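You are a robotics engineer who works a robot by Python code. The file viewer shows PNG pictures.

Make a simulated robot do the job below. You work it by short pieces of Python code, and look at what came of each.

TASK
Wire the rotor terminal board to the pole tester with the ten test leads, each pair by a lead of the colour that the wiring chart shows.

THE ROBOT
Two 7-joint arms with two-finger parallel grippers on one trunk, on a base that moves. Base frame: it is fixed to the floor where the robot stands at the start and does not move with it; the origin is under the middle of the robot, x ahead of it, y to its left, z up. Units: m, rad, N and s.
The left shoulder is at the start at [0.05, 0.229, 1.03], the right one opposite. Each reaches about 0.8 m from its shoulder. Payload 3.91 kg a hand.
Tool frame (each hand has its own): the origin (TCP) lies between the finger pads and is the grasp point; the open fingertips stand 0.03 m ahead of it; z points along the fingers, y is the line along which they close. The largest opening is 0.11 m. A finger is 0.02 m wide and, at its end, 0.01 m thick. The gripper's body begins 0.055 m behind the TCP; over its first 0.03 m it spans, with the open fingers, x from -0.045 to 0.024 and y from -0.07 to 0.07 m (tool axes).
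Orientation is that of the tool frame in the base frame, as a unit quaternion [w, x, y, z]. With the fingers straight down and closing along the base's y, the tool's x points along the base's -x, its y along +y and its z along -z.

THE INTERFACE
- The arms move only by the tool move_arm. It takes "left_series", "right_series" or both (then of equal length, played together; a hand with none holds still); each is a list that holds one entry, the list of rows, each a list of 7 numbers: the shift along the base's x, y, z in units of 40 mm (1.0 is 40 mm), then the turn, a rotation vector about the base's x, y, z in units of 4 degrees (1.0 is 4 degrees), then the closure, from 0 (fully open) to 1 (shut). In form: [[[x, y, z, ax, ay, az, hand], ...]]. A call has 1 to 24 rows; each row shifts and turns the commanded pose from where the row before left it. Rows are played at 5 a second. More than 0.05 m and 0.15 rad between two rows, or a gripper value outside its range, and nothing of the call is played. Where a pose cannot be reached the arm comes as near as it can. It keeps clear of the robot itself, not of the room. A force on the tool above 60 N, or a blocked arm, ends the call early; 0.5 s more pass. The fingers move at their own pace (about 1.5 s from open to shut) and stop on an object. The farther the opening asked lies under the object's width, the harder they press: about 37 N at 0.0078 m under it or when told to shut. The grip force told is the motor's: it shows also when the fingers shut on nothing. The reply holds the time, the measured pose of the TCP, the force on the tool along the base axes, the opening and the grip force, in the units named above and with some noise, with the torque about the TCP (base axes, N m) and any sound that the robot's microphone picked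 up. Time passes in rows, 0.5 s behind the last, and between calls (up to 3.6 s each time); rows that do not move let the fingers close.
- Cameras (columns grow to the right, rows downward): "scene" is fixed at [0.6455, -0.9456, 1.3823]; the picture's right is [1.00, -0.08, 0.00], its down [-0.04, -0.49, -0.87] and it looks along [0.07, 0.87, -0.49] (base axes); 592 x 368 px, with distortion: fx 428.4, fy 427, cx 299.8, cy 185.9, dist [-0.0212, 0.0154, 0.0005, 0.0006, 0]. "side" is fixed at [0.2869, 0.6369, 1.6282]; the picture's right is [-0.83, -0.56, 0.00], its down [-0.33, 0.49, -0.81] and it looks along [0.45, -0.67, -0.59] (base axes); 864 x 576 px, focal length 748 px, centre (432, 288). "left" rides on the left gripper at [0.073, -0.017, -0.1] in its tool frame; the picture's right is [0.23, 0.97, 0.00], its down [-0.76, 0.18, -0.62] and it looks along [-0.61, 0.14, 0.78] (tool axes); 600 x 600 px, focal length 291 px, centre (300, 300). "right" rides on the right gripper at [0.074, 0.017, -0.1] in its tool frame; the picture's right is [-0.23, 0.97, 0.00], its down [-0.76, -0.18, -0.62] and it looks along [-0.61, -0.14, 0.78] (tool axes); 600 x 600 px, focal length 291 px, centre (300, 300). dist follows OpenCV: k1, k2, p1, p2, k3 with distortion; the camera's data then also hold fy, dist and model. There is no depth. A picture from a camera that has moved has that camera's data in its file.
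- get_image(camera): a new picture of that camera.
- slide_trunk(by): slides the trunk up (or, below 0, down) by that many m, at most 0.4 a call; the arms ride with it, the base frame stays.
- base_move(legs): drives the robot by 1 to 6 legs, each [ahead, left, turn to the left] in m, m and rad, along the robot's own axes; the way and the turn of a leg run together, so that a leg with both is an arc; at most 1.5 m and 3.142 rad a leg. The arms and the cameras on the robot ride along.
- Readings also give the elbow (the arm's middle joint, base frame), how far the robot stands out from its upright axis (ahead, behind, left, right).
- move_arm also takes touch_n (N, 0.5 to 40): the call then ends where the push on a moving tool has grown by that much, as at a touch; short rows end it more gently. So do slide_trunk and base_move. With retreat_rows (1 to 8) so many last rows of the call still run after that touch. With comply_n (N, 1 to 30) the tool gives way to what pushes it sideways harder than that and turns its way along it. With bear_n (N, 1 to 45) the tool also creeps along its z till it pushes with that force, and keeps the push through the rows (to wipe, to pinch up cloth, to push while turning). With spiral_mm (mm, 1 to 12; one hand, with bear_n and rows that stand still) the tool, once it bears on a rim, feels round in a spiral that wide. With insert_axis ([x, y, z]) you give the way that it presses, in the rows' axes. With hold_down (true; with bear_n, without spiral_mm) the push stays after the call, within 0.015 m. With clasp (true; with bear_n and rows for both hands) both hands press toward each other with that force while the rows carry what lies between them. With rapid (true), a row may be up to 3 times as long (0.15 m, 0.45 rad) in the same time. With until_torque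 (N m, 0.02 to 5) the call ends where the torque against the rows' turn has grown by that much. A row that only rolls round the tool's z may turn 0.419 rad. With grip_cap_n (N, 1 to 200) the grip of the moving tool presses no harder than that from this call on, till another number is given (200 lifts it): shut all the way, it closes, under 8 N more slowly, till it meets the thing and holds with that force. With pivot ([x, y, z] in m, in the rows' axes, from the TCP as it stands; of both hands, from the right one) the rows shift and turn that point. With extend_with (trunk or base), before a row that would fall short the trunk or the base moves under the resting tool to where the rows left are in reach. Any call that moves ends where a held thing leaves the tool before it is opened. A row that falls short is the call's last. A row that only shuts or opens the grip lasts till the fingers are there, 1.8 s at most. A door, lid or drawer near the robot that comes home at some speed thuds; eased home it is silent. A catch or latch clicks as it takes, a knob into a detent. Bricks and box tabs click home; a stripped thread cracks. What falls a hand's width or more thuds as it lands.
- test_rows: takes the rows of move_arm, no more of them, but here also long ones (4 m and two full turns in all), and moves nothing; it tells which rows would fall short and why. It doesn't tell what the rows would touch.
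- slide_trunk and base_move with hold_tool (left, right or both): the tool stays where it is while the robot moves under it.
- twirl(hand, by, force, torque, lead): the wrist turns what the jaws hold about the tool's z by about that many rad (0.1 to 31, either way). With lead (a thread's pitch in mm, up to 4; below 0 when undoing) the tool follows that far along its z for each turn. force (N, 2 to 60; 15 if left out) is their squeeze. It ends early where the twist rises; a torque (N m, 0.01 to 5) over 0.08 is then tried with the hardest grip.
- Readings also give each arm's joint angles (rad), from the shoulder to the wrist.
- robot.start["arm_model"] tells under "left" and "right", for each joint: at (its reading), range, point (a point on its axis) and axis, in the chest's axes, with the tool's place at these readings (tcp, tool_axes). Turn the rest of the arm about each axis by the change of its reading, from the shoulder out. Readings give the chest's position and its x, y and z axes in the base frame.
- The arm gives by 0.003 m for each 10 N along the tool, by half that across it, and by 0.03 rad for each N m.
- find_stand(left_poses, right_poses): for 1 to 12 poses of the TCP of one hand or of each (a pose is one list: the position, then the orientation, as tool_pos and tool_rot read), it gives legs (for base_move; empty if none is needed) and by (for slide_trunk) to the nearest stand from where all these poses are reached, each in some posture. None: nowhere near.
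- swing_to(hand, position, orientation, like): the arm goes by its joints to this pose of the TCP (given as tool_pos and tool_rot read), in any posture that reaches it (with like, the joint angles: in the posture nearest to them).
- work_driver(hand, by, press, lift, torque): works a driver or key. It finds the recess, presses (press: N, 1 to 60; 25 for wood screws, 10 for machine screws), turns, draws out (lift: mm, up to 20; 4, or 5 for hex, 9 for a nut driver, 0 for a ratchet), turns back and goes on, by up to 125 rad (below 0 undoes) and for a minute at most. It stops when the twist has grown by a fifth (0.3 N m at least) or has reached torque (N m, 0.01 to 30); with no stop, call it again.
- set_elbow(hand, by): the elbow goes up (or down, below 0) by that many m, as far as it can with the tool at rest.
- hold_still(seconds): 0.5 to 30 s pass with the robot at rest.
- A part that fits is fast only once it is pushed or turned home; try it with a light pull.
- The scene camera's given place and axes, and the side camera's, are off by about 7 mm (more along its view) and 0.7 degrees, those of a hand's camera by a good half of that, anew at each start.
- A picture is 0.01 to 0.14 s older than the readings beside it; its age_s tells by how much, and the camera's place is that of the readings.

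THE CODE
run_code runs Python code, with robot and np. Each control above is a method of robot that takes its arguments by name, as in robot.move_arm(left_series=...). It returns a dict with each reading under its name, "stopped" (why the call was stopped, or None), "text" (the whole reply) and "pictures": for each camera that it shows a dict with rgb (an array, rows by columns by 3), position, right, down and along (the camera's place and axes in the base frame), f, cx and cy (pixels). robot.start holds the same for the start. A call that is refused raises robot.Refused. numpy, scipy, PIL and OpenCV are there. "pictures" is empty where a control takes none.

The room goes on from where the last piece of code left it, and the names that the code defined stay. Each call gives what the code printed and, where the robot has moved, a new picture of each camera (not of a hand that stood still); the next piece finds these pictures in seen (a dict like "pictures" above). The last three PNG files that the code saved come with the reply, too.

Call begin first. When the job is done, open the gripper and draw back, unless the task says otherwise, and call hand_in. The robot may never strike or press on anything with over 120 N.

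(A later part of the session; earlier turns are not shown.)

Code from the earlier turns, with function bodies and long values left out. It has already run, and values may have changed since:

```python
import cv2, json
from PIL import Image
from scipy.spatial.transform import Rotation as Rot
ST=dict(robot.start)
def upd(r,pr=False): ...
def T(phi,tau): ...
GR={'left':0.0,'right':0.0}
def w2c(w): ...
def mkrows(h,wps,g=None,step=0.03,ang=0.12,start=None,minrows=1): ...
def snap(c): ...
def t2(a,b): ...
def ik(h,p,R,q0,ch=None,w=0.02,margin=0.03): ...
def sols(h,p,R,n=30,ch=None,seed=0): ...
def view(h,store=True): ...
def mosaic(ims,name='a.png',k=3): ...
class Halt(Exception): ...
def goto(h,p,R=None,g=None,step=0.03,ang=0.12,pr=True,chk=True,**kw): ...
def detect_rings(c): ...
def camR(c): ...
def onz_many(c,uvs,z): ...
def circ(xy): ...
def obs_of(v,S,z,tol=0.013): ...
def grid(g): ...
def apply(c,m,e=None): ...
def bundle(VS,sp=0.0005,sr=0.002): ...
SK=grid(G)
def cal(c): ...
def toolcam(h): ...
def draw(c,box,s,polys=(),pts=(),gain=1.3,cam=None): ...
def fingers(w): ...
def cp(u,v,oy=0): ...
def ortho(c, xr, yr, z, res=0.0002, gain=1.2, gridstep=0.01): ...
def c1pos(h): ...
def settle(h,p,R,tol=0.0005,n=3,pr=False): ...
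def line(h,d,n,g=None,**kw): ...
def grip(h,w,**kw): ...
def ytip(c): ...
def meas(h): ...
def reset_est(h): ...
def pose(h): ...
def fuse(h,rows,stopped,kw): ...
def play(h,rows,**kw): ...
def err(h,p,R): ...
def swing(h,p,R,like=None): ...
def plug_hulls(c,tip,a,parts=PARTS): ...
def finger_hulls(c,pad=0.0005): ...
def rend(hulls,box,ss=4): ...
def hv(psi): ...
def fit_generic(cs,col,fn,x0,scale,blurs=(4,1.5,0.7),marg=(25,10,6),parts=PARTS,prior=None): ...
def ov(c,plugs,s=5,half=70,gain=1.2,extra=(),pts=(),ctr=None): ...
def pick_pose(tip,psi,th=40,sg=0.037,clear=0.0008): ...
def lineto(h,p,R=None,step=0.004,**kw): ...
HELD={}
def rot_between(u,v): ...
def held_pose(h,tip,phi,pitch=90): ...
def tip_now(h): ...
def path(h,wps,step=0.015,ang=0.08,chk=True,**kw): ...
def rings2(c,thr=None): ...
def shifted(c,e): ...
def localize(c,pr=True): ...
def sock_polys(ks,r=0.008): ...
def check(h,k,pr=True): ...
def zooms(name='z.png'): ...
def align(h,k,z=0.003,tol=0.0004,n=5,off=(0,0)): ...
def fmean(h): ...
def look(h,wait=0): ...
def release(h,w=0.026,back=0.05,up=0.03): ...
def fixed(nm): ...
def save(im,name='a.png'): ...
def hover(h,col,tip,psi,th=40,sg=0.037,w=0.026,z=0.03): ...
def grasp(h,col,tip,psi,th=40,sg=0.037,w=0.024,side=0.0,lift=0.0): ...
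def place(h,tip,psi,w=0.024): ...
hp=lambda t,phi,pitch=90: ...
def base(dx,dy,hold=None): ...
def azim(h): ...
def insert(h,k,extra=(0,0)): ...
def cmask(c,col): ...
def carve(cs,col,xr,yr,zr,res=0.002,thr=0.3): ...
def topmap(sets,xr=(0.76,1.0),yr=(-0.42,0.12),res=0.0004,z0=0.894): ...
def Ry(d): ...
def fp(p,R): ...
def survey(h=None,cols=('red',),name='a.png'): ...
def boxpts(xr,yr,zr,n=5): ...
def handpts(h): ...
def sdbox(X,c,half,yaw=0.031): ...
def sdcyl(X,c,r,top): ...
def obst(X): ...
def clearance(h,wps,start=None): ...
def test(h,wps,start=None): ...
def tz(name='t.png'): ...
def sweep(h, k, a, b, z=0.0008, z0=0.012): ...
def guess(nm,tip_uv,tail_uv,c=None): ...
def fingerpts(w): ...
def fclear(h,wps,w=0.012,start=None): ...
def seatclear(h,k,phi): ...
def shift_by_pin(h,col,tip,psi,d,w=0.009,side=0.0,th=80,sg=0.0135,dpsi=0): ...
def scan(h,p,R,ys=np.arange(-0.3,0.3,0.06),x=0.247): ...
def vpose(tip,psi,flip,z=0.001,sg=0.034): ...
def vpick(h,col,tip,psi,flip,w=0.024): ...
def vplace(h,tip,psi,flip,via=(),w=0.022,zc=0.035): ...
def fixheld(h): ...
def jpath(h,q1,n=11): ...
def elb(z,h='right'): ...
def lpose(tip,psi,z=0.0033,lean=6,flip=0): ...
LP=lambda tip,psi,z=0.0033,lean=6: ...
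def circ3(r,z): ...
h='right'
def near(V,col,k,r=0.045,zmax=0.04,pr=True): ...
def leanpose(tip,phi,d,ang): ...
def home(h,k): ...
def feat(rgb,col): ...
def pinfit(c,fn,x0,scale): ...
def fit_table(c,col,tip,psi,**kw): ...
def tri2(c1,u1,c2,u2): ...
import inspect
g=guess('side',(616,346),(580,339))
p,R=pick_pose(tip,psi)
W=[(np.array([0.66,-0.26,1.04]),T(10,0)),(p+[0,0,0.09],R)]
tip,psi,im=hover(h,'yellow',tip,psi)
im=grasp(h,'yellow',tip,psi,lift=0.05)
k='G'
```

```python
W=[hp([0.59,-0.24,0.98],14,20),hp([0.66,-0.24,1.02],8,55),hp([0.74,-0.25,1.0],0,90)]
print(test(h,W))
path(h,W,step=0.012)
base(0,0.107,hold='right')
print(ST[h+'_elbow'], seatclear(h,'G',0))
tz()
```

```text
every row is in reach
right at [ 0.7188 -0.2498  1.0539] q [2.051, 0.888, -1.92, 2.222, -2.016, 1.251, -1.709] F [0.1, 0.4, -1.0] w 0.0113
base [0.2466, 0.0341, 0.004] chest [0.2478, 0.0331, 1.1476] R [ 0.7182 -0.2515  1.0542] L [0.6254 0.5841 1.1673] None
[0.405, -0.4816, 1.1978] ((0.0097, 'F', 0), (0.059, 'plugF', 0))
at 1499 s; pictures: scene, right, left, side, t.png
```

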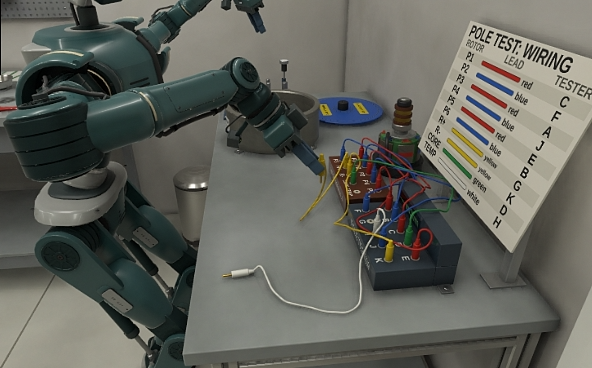

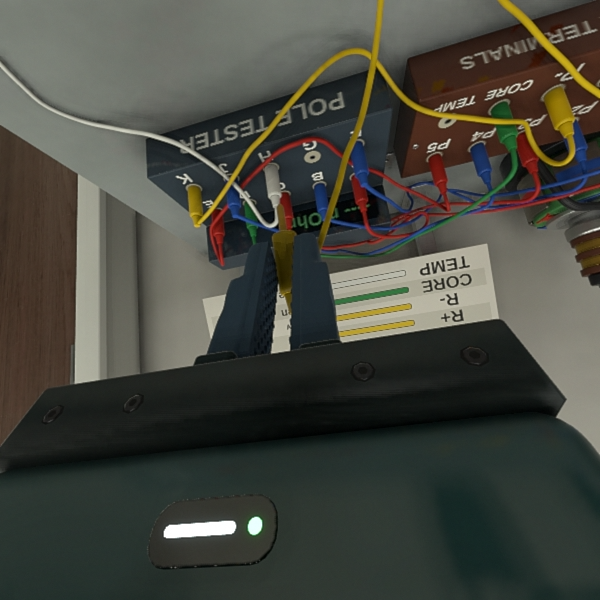

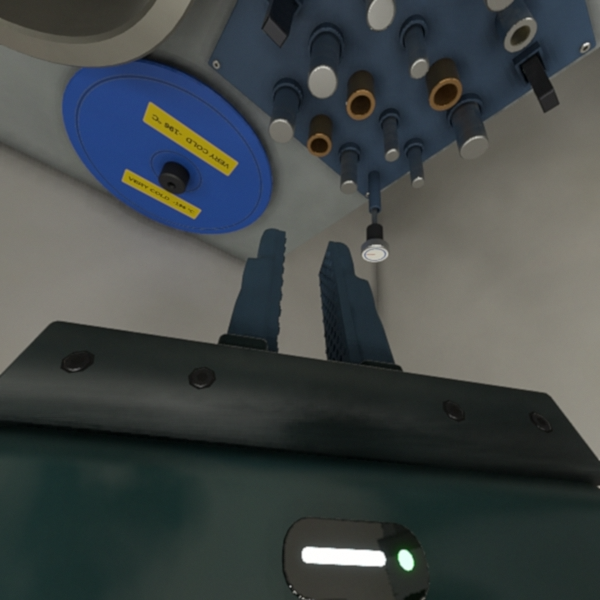

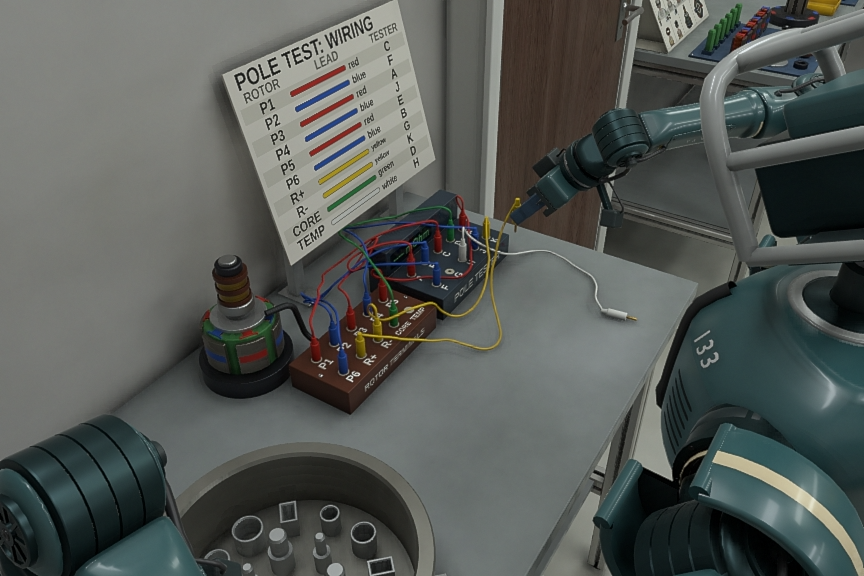

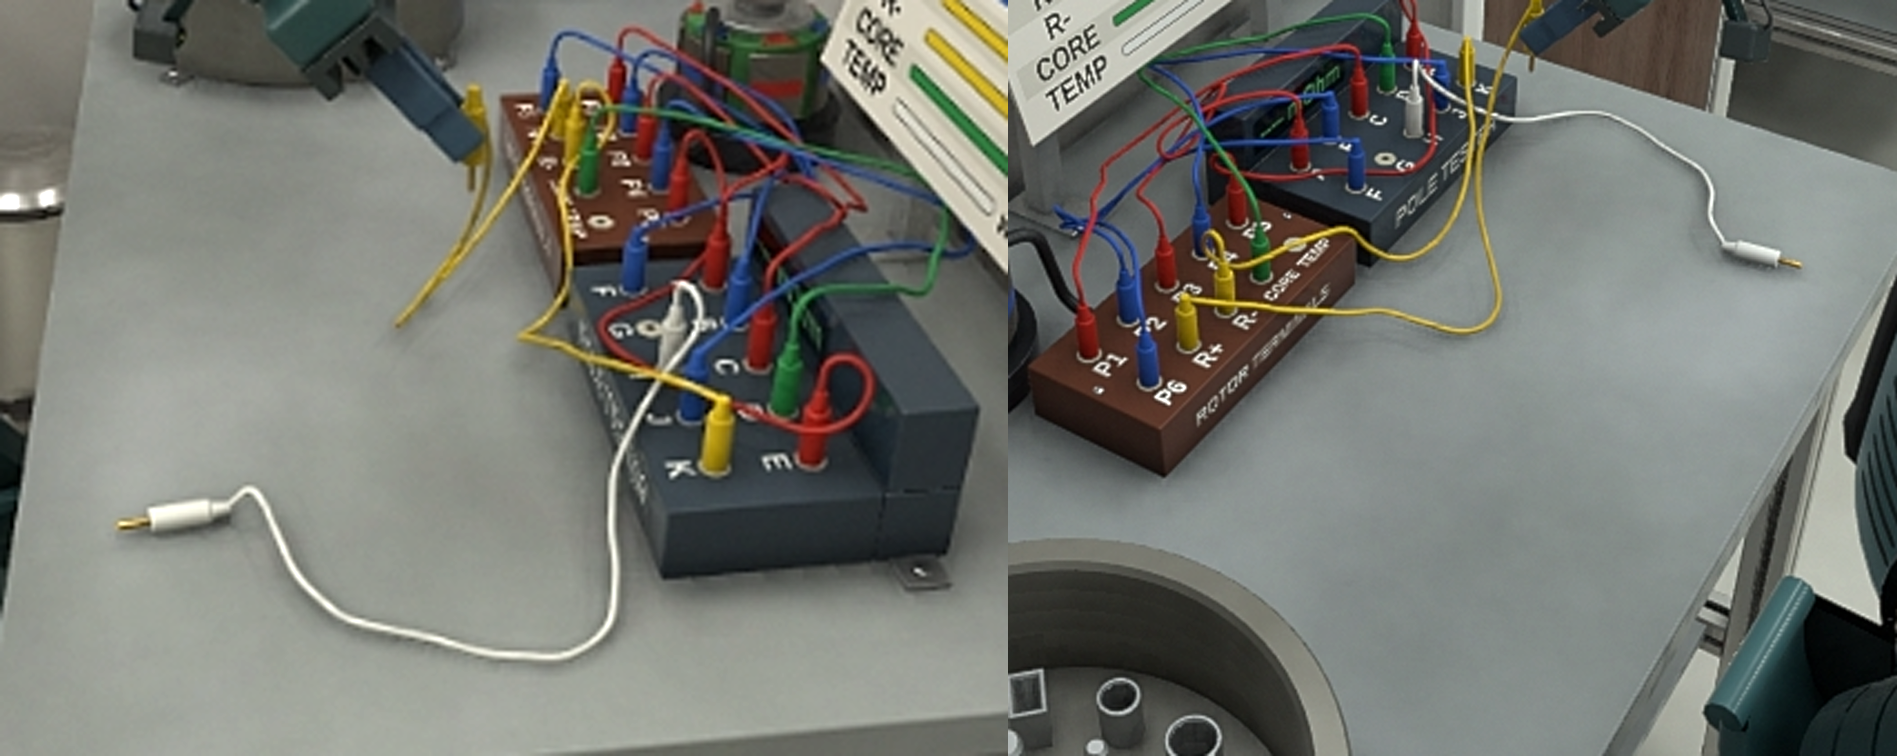

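```python
W=[hp([0.77,-0.238,0.965],0,90),hp([0.82,-0.233,0.955],0,90),hp(SK['G']+[0,0,0.05],0,90),hp(SK['G']+[0,0,0.025],0,90)]
print(test(h,W))
path(h,W,step=0.008,touch_n=3)
path(h,[hp(SK[k]+[0,0,0.012],0)],step=0.006,touch_n=4)
c,t,a,im=check(h,k); save(im); print(ST[h+'_elbow'])
zooms('z0.png')
```

```text
every row is in reach
right at [ 0.8276 -0.2321  0.9722] q [1.827, 0.93, -2.009, 1.799, -2.117, 0.904, -2.018] F [0.5, -0.1, -0.6] w 0.0113
right at [ 0.8275 -0.2326  0.9602] q [1.801, 0.929, -2.014, 1.796, -2.149, 0.888, -1.998] F [-0.3, 0.7, 0.1] w 0.0113
loc ['G'] d mm [ 0.1 -0.2  0.3] deg [-0. -0. -0.] rms px 0.01
tip-socket mm [ 0.3 -0.4 12.5] axis [ 0.001 -0.001 -1.   ] F [-0.3, 0.7, 0.1] w 0.0113
[0.4942, -0.4338, 1.1911]
at 1507 s; pictures: scene, right, side, a.png, z0.png
```

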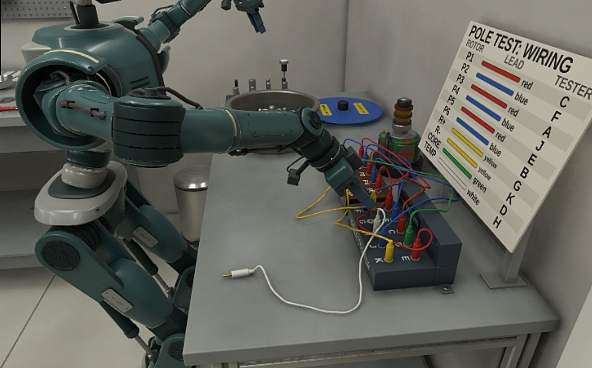

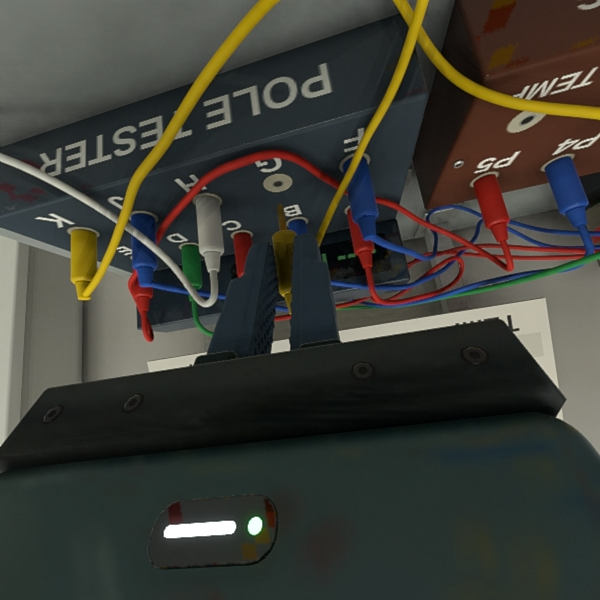

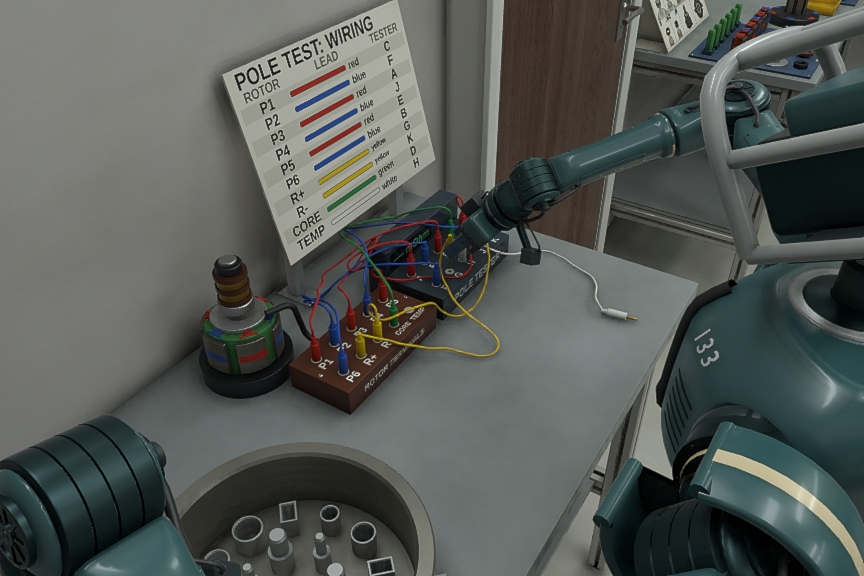

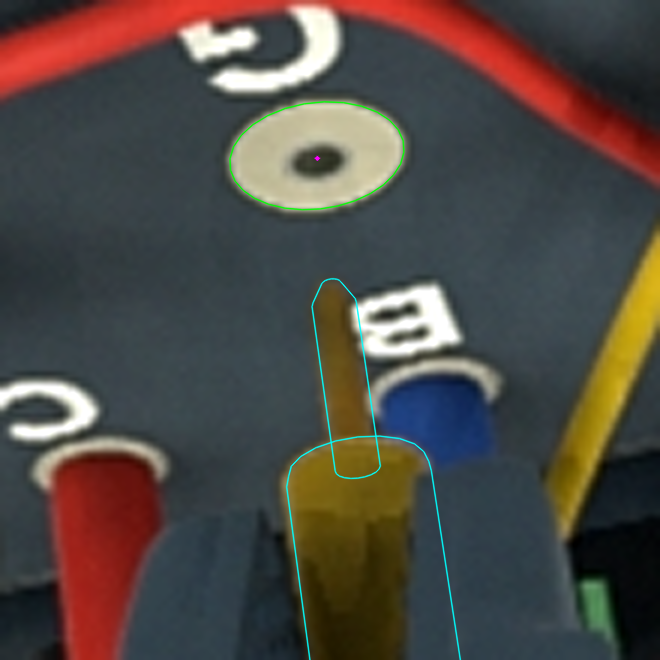

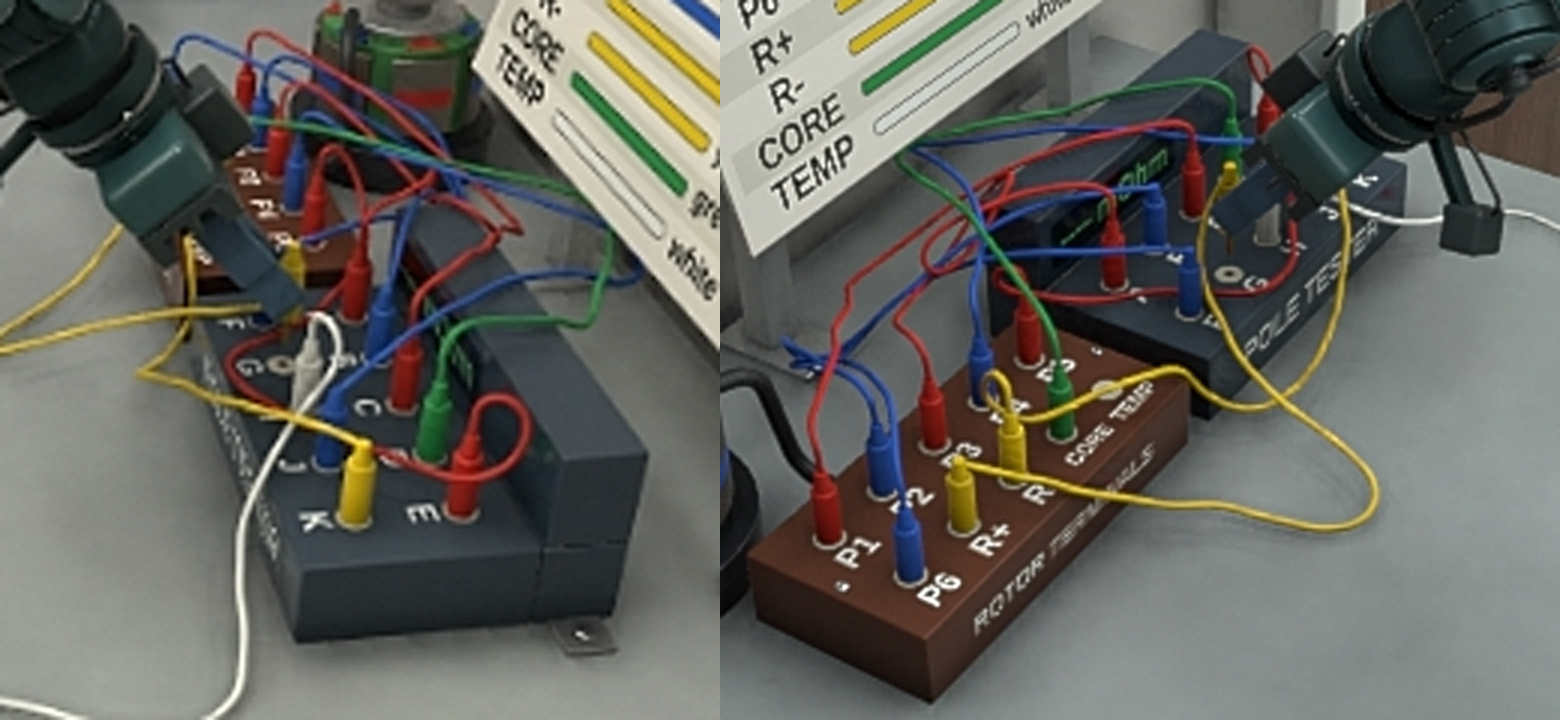

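```python
insert(h,k)
```

```text
tip-target [-0.7 -0.1  9.5]
  tip-target [-0.3  0.2 -0.3]
  entry [ 0.3  1.1 -5. ] [-1.7, 1.2, 2.0]
  end [  1.   -1.6 -10.1] along/lat 1.0 -1.6 F [-4.3 -5.2 17.3] snap False steps 8
Traceback (most recent call last):
  File "code179", line 1, in <module>
    insert(h,k)
    ~~~~~~^^^^^
  File "code38", line 20, in insert
    if not snapped or abs(d[2]+0.018)>0.0012: raise Halt('not seated?')
                                              ^^^^^^^^^^^^^^^^^^^^^^^^^
Halt: not seated?
at 1515 s; pictures: scene, right, side, i.png
```

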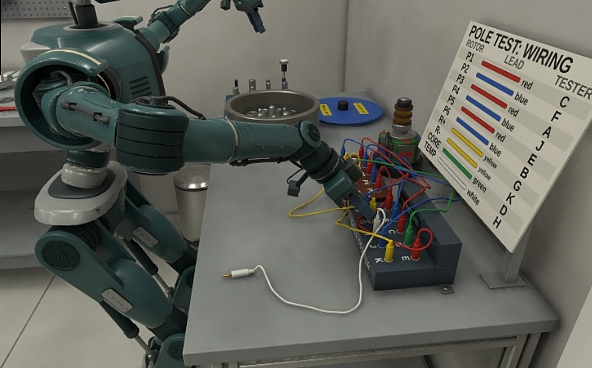

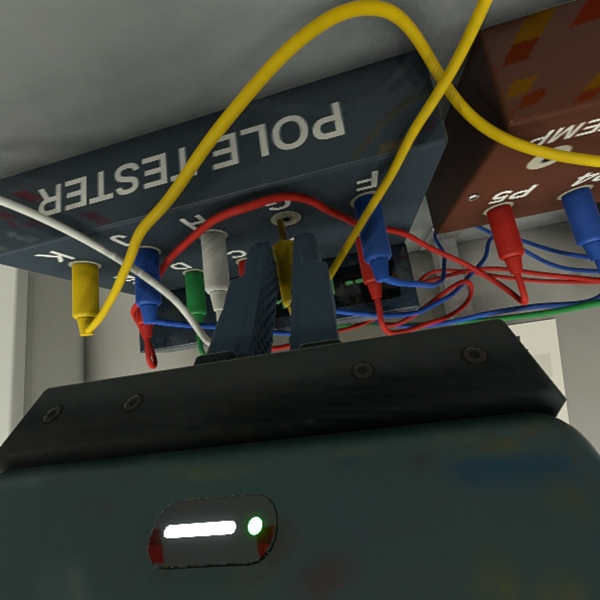

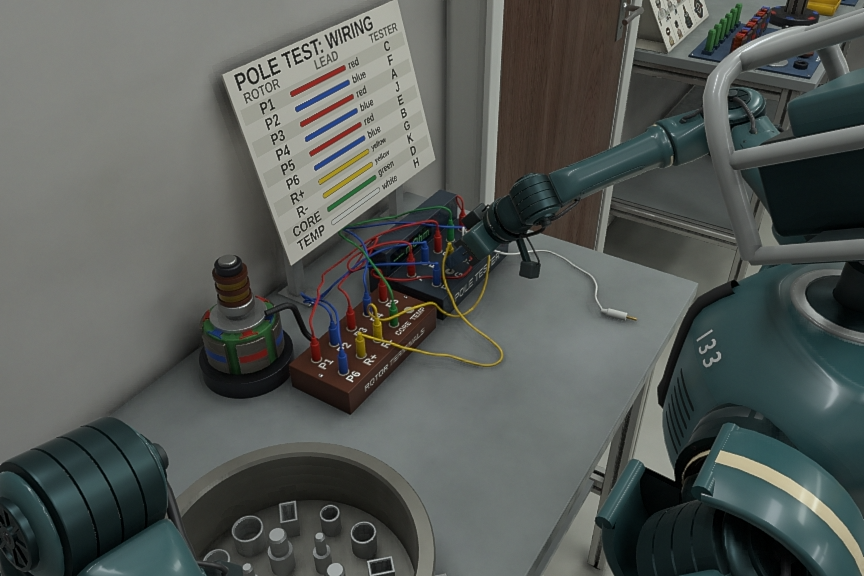

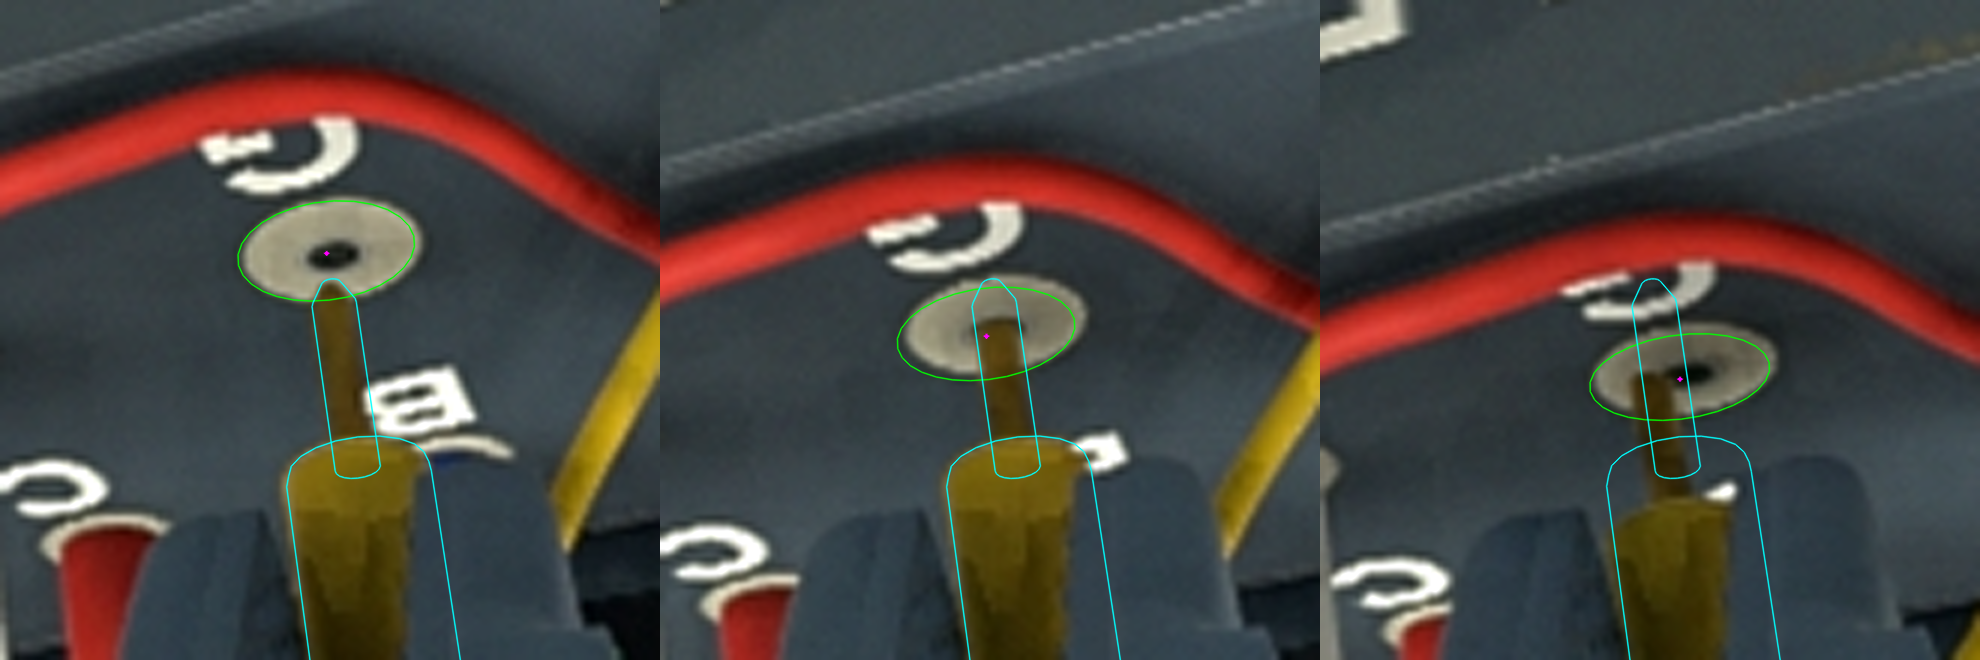

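```python
c0=look(h)
def crop(c,u0,v0,u1,v1,s=8,g=1.7): return np.clip(cv2.resize(c['rgb'][v0:v1,u0:u1],None,fx=s,fy=s,interpolation=cv2.INTER_CUBIC)*g,0,255).astype(np.uint8)
ims=[crop(c0,245,185,335,325,6)]
print(ST[h+'_force'],ST[h+'_gripper_width'],{k_:v for k_,v in ST.items() if 'torque' in k_})
for i in range(3):
    r=line(h,[0,0,0.004],3); print(pose(h)[0],meas(h)[0],ST[h+'_force'],ST[h+'_gripper_width'],[l for l in r['text'].split('\n') if 'hear' in l or 'sound' in l])
    ims.append(crop(look(h),245,185,335,325,6))
save(np.hstack(ims))
```

```text
[-4.3, -5.2, 17.3] 0.0111 {'left_ft_torque': [-0.01, 0.02, 0.03], 'right_ft_torque': [-0.23, -0.18, -0.11]}
[ 0.828  -0.2323  0.9307] [ 0.8275 -0.2335  0.9374] [-3.0, -4.5, 13.0] 0.0111 []
[ 0.828  -0.2323  0.9347] [ 0.8278 -0.2335  0.9375] [1.5, -3.4, 4.1] 0.0111 []
[ 0.828  -0.2323  0.9387] [ 0.828  -0.2338  0.9377] [3.5, -0.5, -0.7] 0.0111 []
at 1517 s; pictures: scene, side
```

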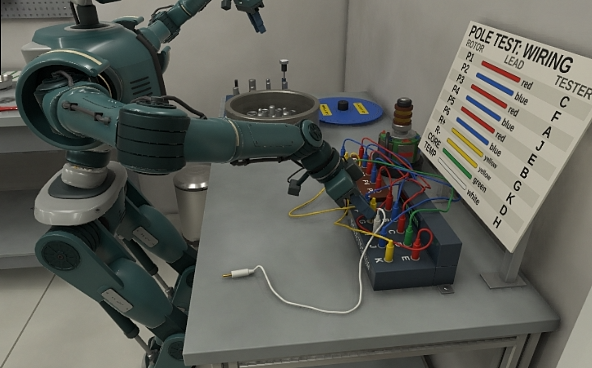

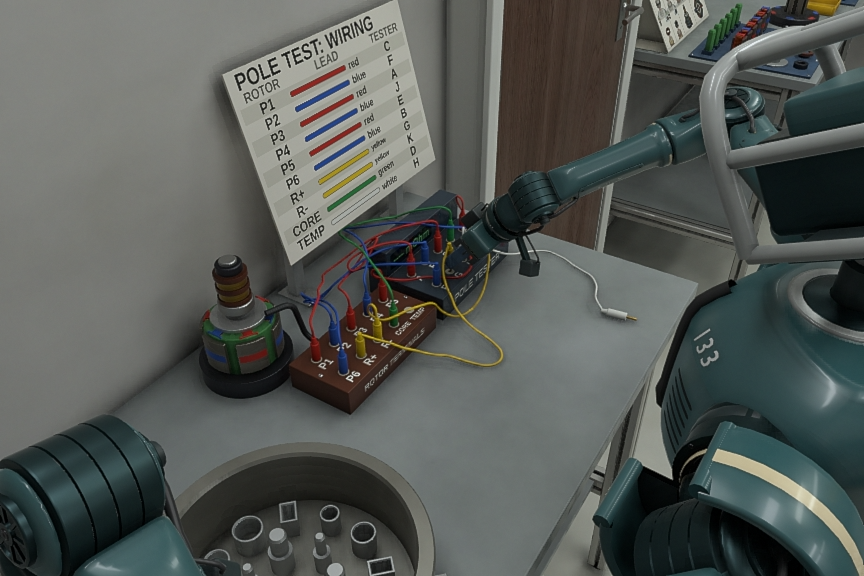

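```python
Image.fromarray(np.hstack(ims)).save('b.png')
```

```text
at 1517 s; pictures: none, as the robot has not moved
```

```python
im=np.hstack([ims[0],ims[2],ims[3]]); print(im.shape); save(im,'c.png')
```

```text
(840, 1620, 3)
at 1517 s; pictures: c.png
```

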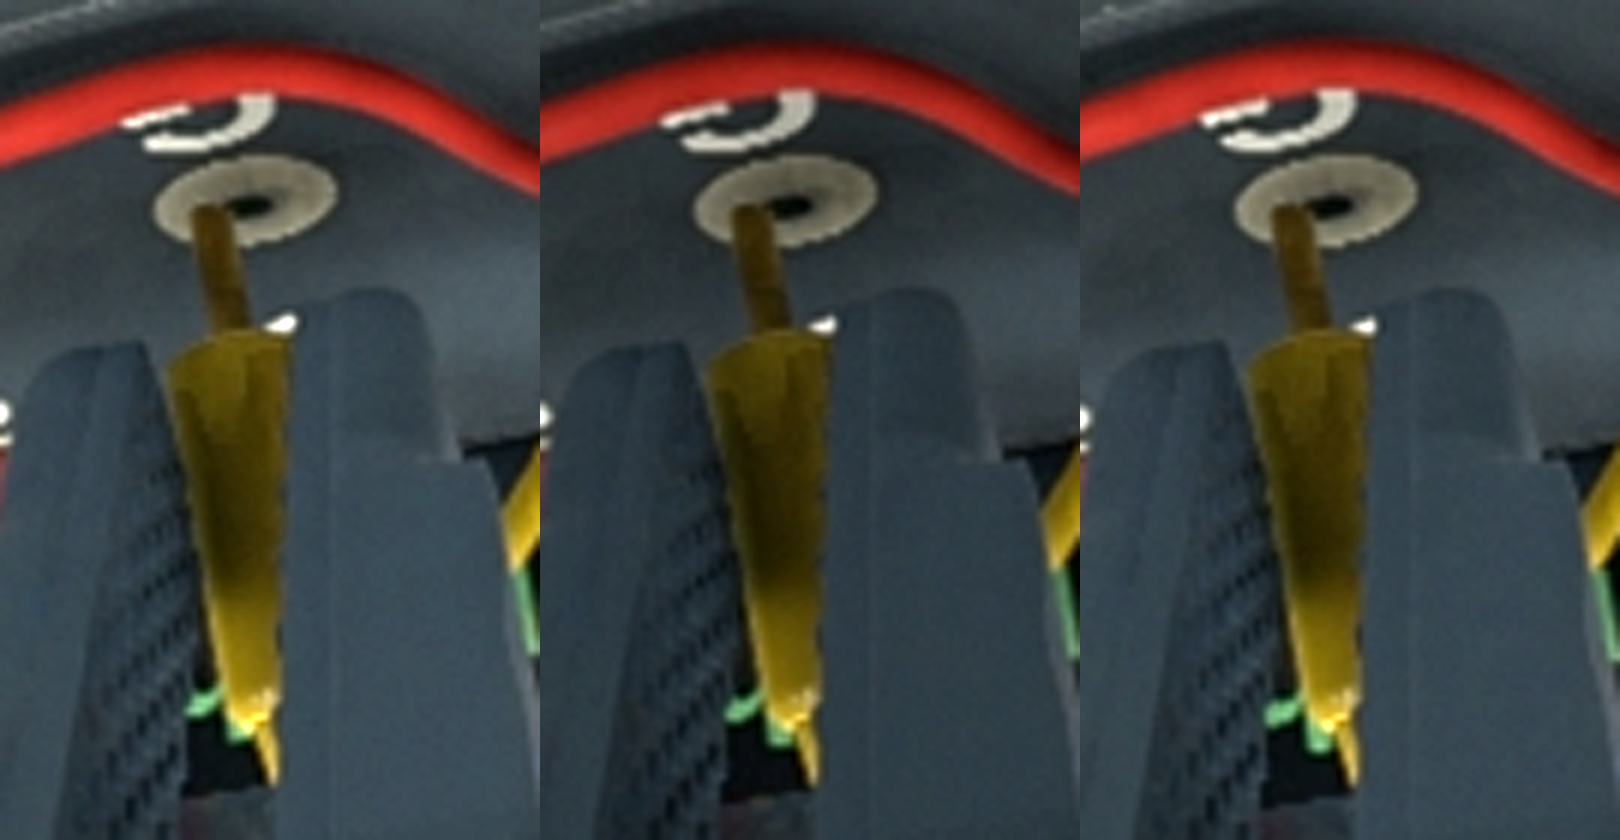

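```python
ims=[]
for i in range(5):
    r=line(h,[0,0,0.003],3); print(pose(h)[0],meas(h)[0],ST[h+'_force'],ST[h+'_gripper_width'],r['stopped'])
    ims.append(crop(look(h),245,175,335,325,4))
    if ST[h+'_force'][2]<-9: break
save(np.hstack(ims),'c.png')
```

```text
[ 0.828  -0.2323  0.9417] [ 0.8285 -0.2342  0.9388] [4.0, -1.4, -4.3] 0.0111 None
[ 0.828  -0.2323  0.9447] [ 0.8287 -0.2342  0.939 ] [4.0, -1.3, -8.5] 0.0111 None
[ 0.828  -0.2323  0.9477] [ 0.8288 -0.2344  0.9391] [4.4, -1.9, -12.7] 0.0112 None
at 1519 s; pictures: scene, side, c.png
```

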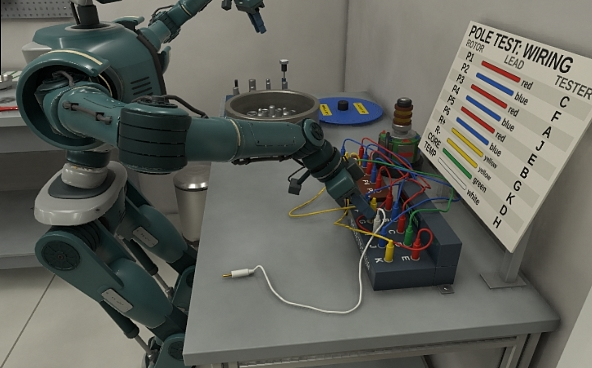

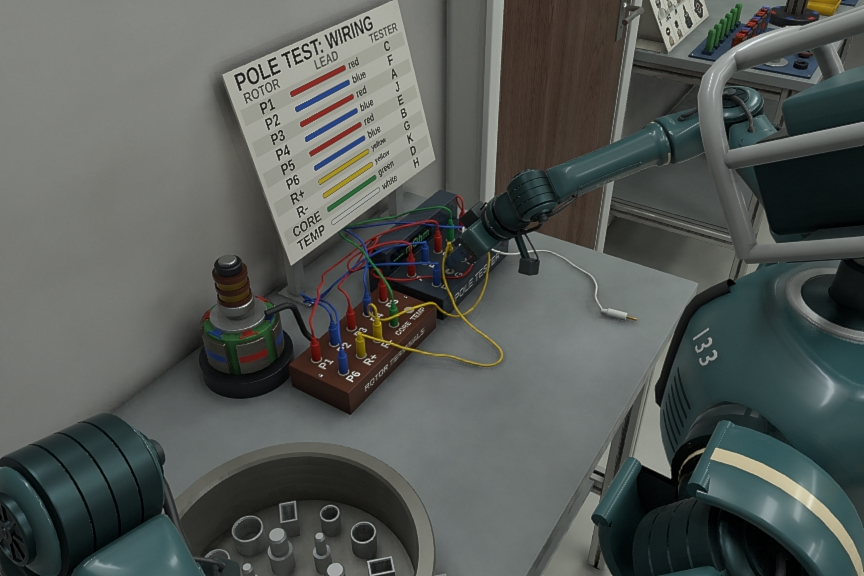

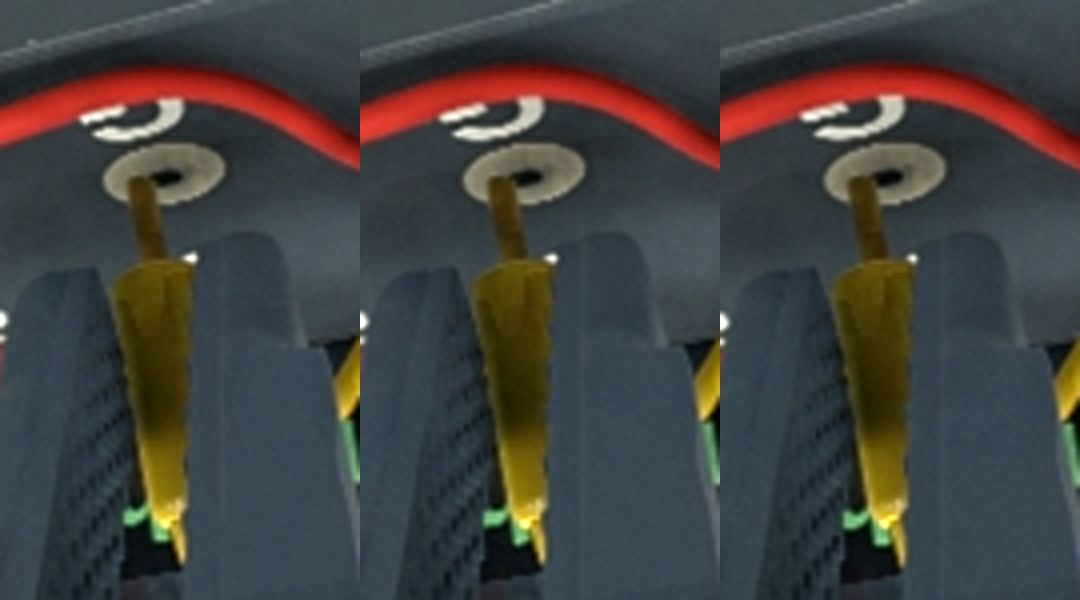

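```python
ims=[]
r=upd(robot.hold_still(seconds=2)); print(meas(h)[0],ST[h+'_force'])
for i in range(4):
    r=line(h,[0,0,0.002],3); print(pose(h)[0],meas(h)[0],ST[h+'_force'],ST[h+'_gripper_width'],r['stopped'])
    ims.append(crop(look(h),245,175,335,325,4))
    if ST[h+'_force'][2]<-21 or ST[h+'_force'][2]>-4: break
save(np.hstack(ims),'c.png')
```

```text
[ 0.8288 -0.2345  0.9392] [4.4, -0.7, -12.3]
[ 0.828  -0.2323  0.9497] [ 0.8288 -0.2346  0.9393] [4.9, -0.6, -16.1] 0.0112 None
[ 0.828  -0.2323  0.9517] [ 0.8288 -0.2349  0.9393] [2.9, -1.5, -18.5] 0.0116 None
[ 0.828  -0.2323  0.9537] [ 0.8284 -0.2352  0.9395] [4.7, -0.7, -20.7] 0.0116 None
[ 0.828  -0.2323  0.9557] [ 0.8285 -0.2361  0.9427] [-2.7, -1.1, -27.2] 0.0122 None
at 1525 s; pictures: scene, right, side, c.png
```

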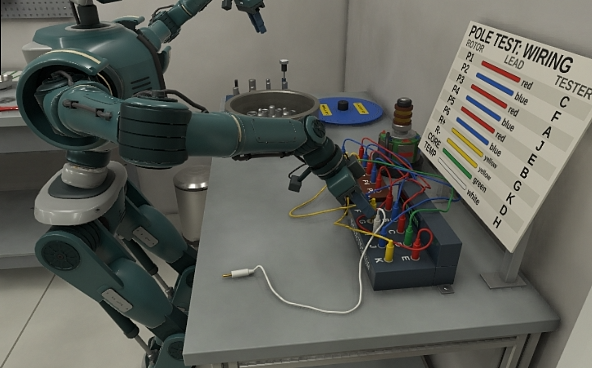

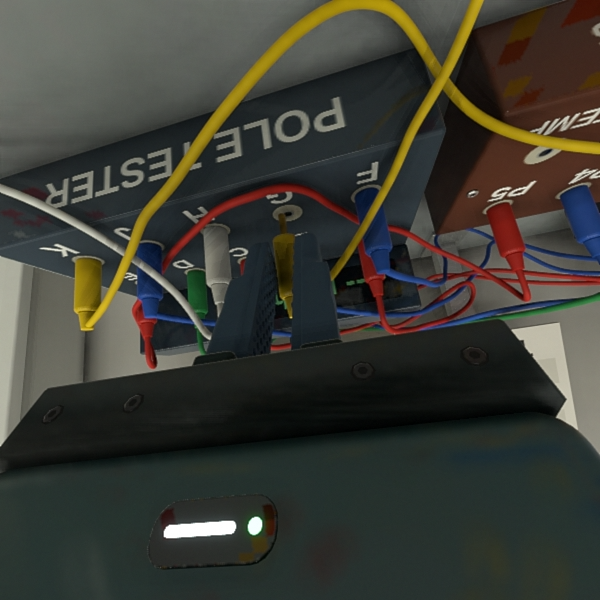

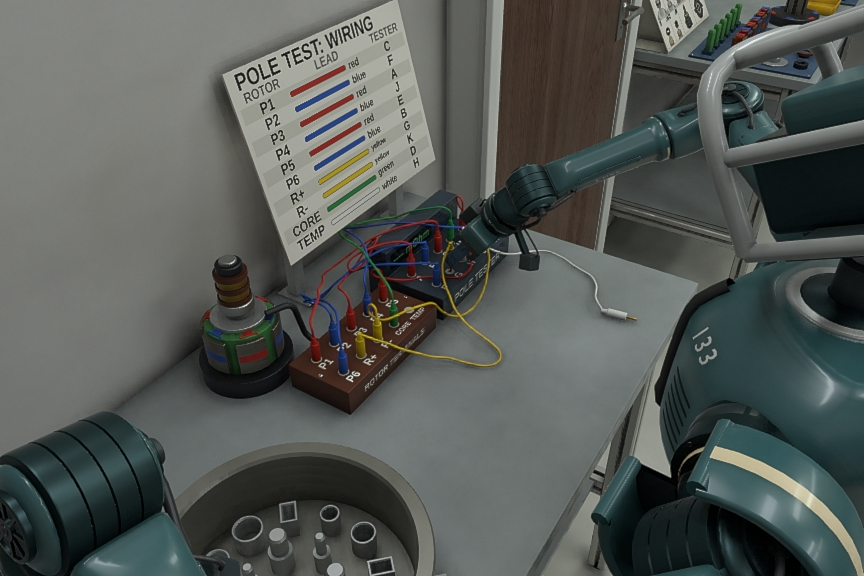

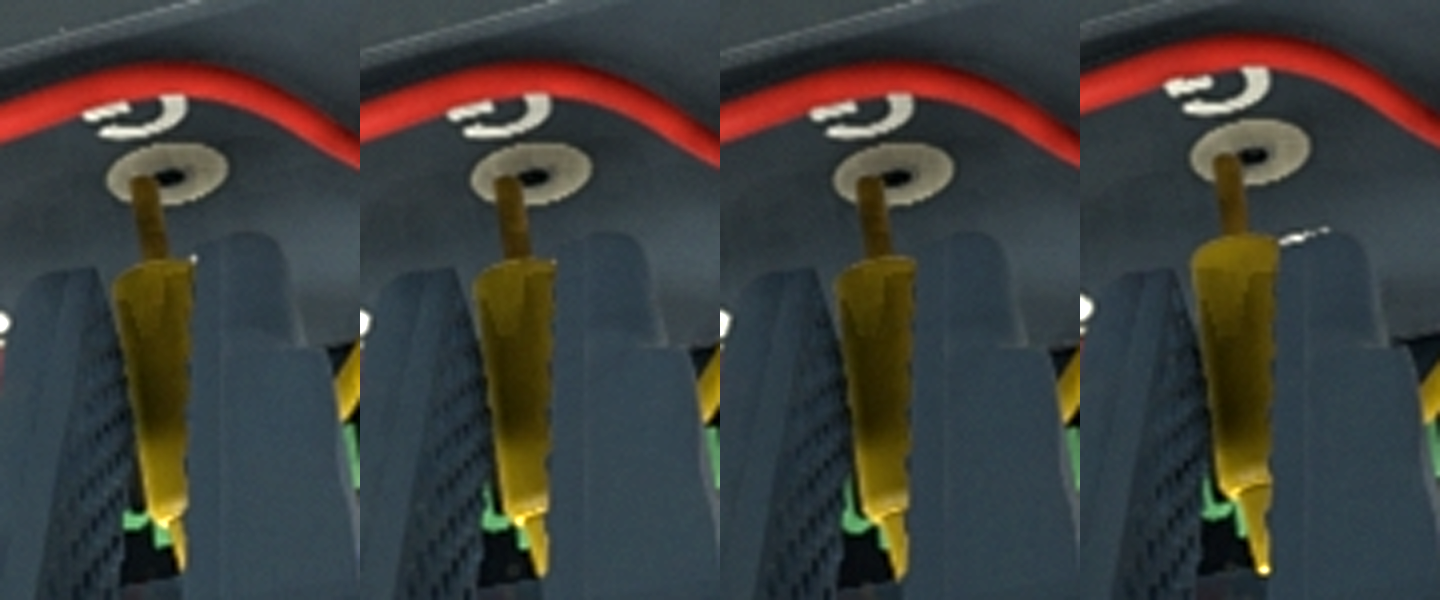

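```python
r=line(h,[0,0,-0.008],2); print(pose(h)[0],meas(h)[0],ST[h+'_force'],ST[h+'_gripper_width'])
r=upd(robot.hold_still(seconds=1)); print(r['text'])
c=look(h); save(crop(c,235,175,335,335,6),'c.png')
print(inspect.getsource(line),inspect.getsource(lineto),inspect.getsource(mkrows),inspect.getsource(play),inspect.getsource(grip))
```

```text
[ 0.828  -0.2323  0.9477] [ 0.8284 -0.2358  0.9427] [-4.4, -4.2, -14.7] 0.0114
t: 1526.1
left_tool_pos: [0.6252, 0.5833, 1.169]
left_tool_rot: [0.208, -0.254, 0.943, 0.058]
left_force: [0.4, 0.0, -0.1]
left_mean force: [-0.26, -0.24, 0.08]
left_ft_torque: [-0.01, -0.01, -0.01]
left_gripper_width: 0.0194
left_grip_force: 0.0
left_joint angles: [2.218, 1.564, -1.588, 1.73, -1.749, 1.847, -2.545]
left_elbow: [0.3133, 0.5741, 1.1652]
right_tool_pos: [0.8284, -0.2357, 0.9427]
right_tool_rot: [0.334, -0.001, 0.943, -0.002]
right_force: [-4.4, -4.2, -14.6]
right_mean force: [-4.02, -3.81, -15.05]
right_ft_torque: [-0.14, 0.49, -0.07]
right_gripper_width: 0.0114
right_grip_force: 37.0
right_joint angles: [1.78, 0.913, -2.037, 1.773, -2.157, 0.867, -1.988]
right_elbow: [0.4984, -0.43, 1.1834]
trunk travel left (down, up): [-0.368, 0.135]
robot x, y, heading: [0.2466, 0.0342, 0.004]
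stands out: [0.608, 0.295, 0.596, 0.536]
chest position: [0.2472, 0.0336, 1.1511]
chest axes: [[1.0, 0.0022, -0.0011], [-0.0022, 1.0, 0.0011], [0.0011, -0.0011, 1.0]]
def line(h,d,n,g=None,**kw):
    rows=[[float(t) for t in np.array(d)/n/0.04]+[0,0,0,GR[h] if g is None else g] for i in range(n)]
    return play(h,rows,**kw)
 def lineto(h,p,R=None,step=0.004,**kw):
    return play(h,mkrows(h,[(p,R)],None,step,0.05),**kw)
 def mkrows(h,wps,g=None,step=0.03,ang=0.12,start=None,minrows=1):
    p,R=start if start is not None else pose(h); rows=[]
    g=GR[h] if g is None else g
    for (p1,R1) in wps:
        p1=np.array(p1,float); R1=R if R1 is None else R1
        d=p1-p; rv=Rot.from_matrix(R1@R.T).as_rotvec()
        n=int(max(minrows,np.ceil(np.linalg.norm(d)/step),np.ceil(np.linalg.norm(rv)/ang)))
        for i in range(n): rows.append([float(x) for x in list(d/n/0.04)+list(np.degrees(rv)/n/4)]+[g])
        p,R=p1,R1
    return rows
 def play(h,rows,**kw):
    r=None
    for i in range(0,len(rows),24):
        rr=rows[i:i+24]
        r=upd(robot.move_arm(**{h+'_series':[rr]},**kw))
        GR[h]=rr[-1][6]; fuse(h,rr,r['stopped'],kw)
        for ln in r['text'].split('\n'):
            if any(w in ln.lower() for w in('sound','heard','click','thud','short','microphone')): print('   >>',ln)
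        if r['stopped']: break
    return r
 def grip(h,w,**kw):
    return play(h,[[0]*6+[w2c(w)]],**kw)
at 1526 s; pictures: scene, side, c.png
```

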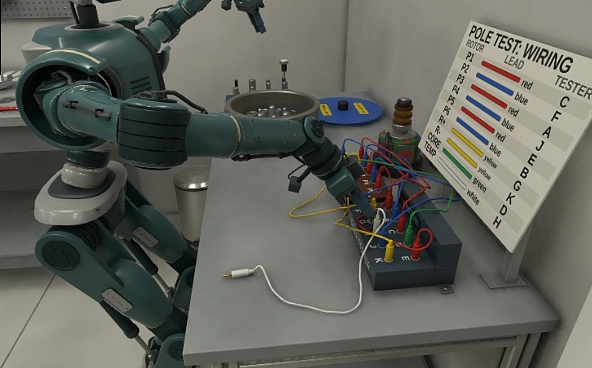

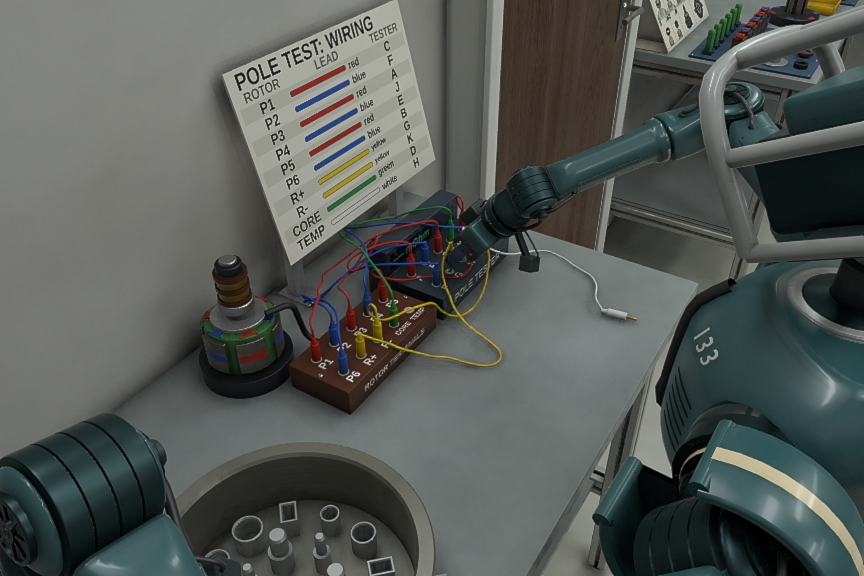

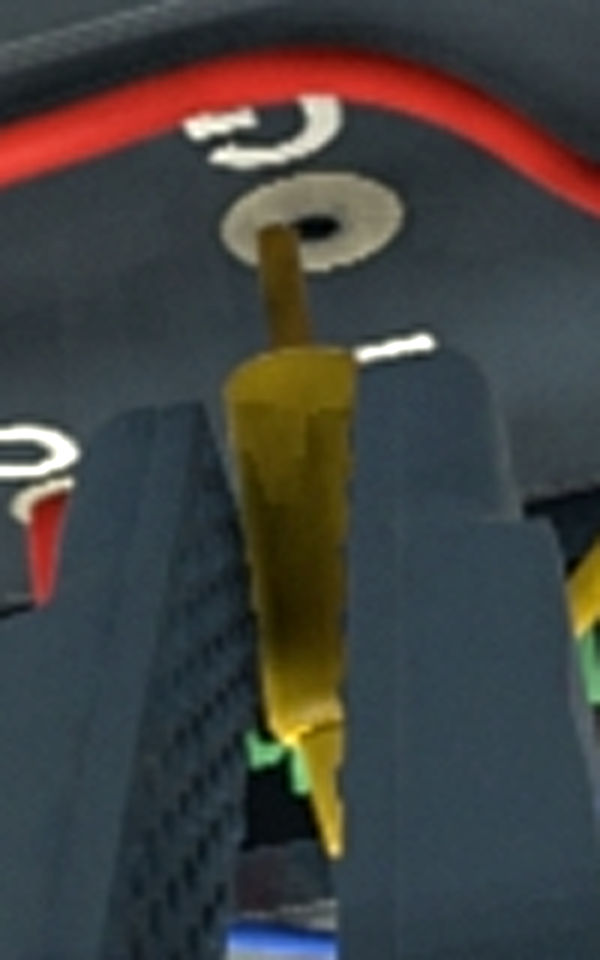

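```python
print(seatclear(h,'G',12),seatclear(h,'G',-12))
PIN=SK['G']+[0,-0.0035,-0.003]
def rotabout(axis,deg,n,P=None):
    P=PIN if P is None else P
    p,R=pose(h); pm=meas(h)[0]; Q=Rot.from_rotvec(np.radians(deg)*np.array(axis,float)).as_matrix()
    d=(Q@(pm-P)+P)-pm
    rows=[[float(x) for x in list(d/n/0.04)+list(np.array(axis,float)*deg/n/4)]+[GR[h]] for i in range(n)]
    r=play(h,rows)
    print(deg,meas(h)[0],ST[h+'_force'],ST[h+'_ft_torque'],ST[h+'_gripper_width'],r['stopped']); return r
ims=[]
for d,n in [(10,4),(-20,8),(10,4)]:
    rotabout([0,0,1],d,n); ims.append(crop(look(h),235,175,335,335,4))
    if ST[h+'_force'][2]>-3: break
save(np.hstack(ims),'c.png')
```

```text
((0.007, 'H', 0), (0.0513, 'plugJ', 0)) ((0.0077, 'F', 0), (0.0532, 'plugF', 0))
10 [ 0.8301 -0.239   0.9428] [-2.1, -3.2, -16.5] [-0.19, 0.42, -0.11] 0.0114 None
-20 [ 0.8307 -0.2311  0.9434] [0.2, -3.0, -13.8] [-0.07, 0.32, 0.0] 0.0114 None
10 [ 0.8299 -0.2351  0.9423] [-2.4, -2.7, -14.1] [-0.13, 0.39, -0.07] 0.0114 None
at 1530 s; pictures: scene, side, c.png
```

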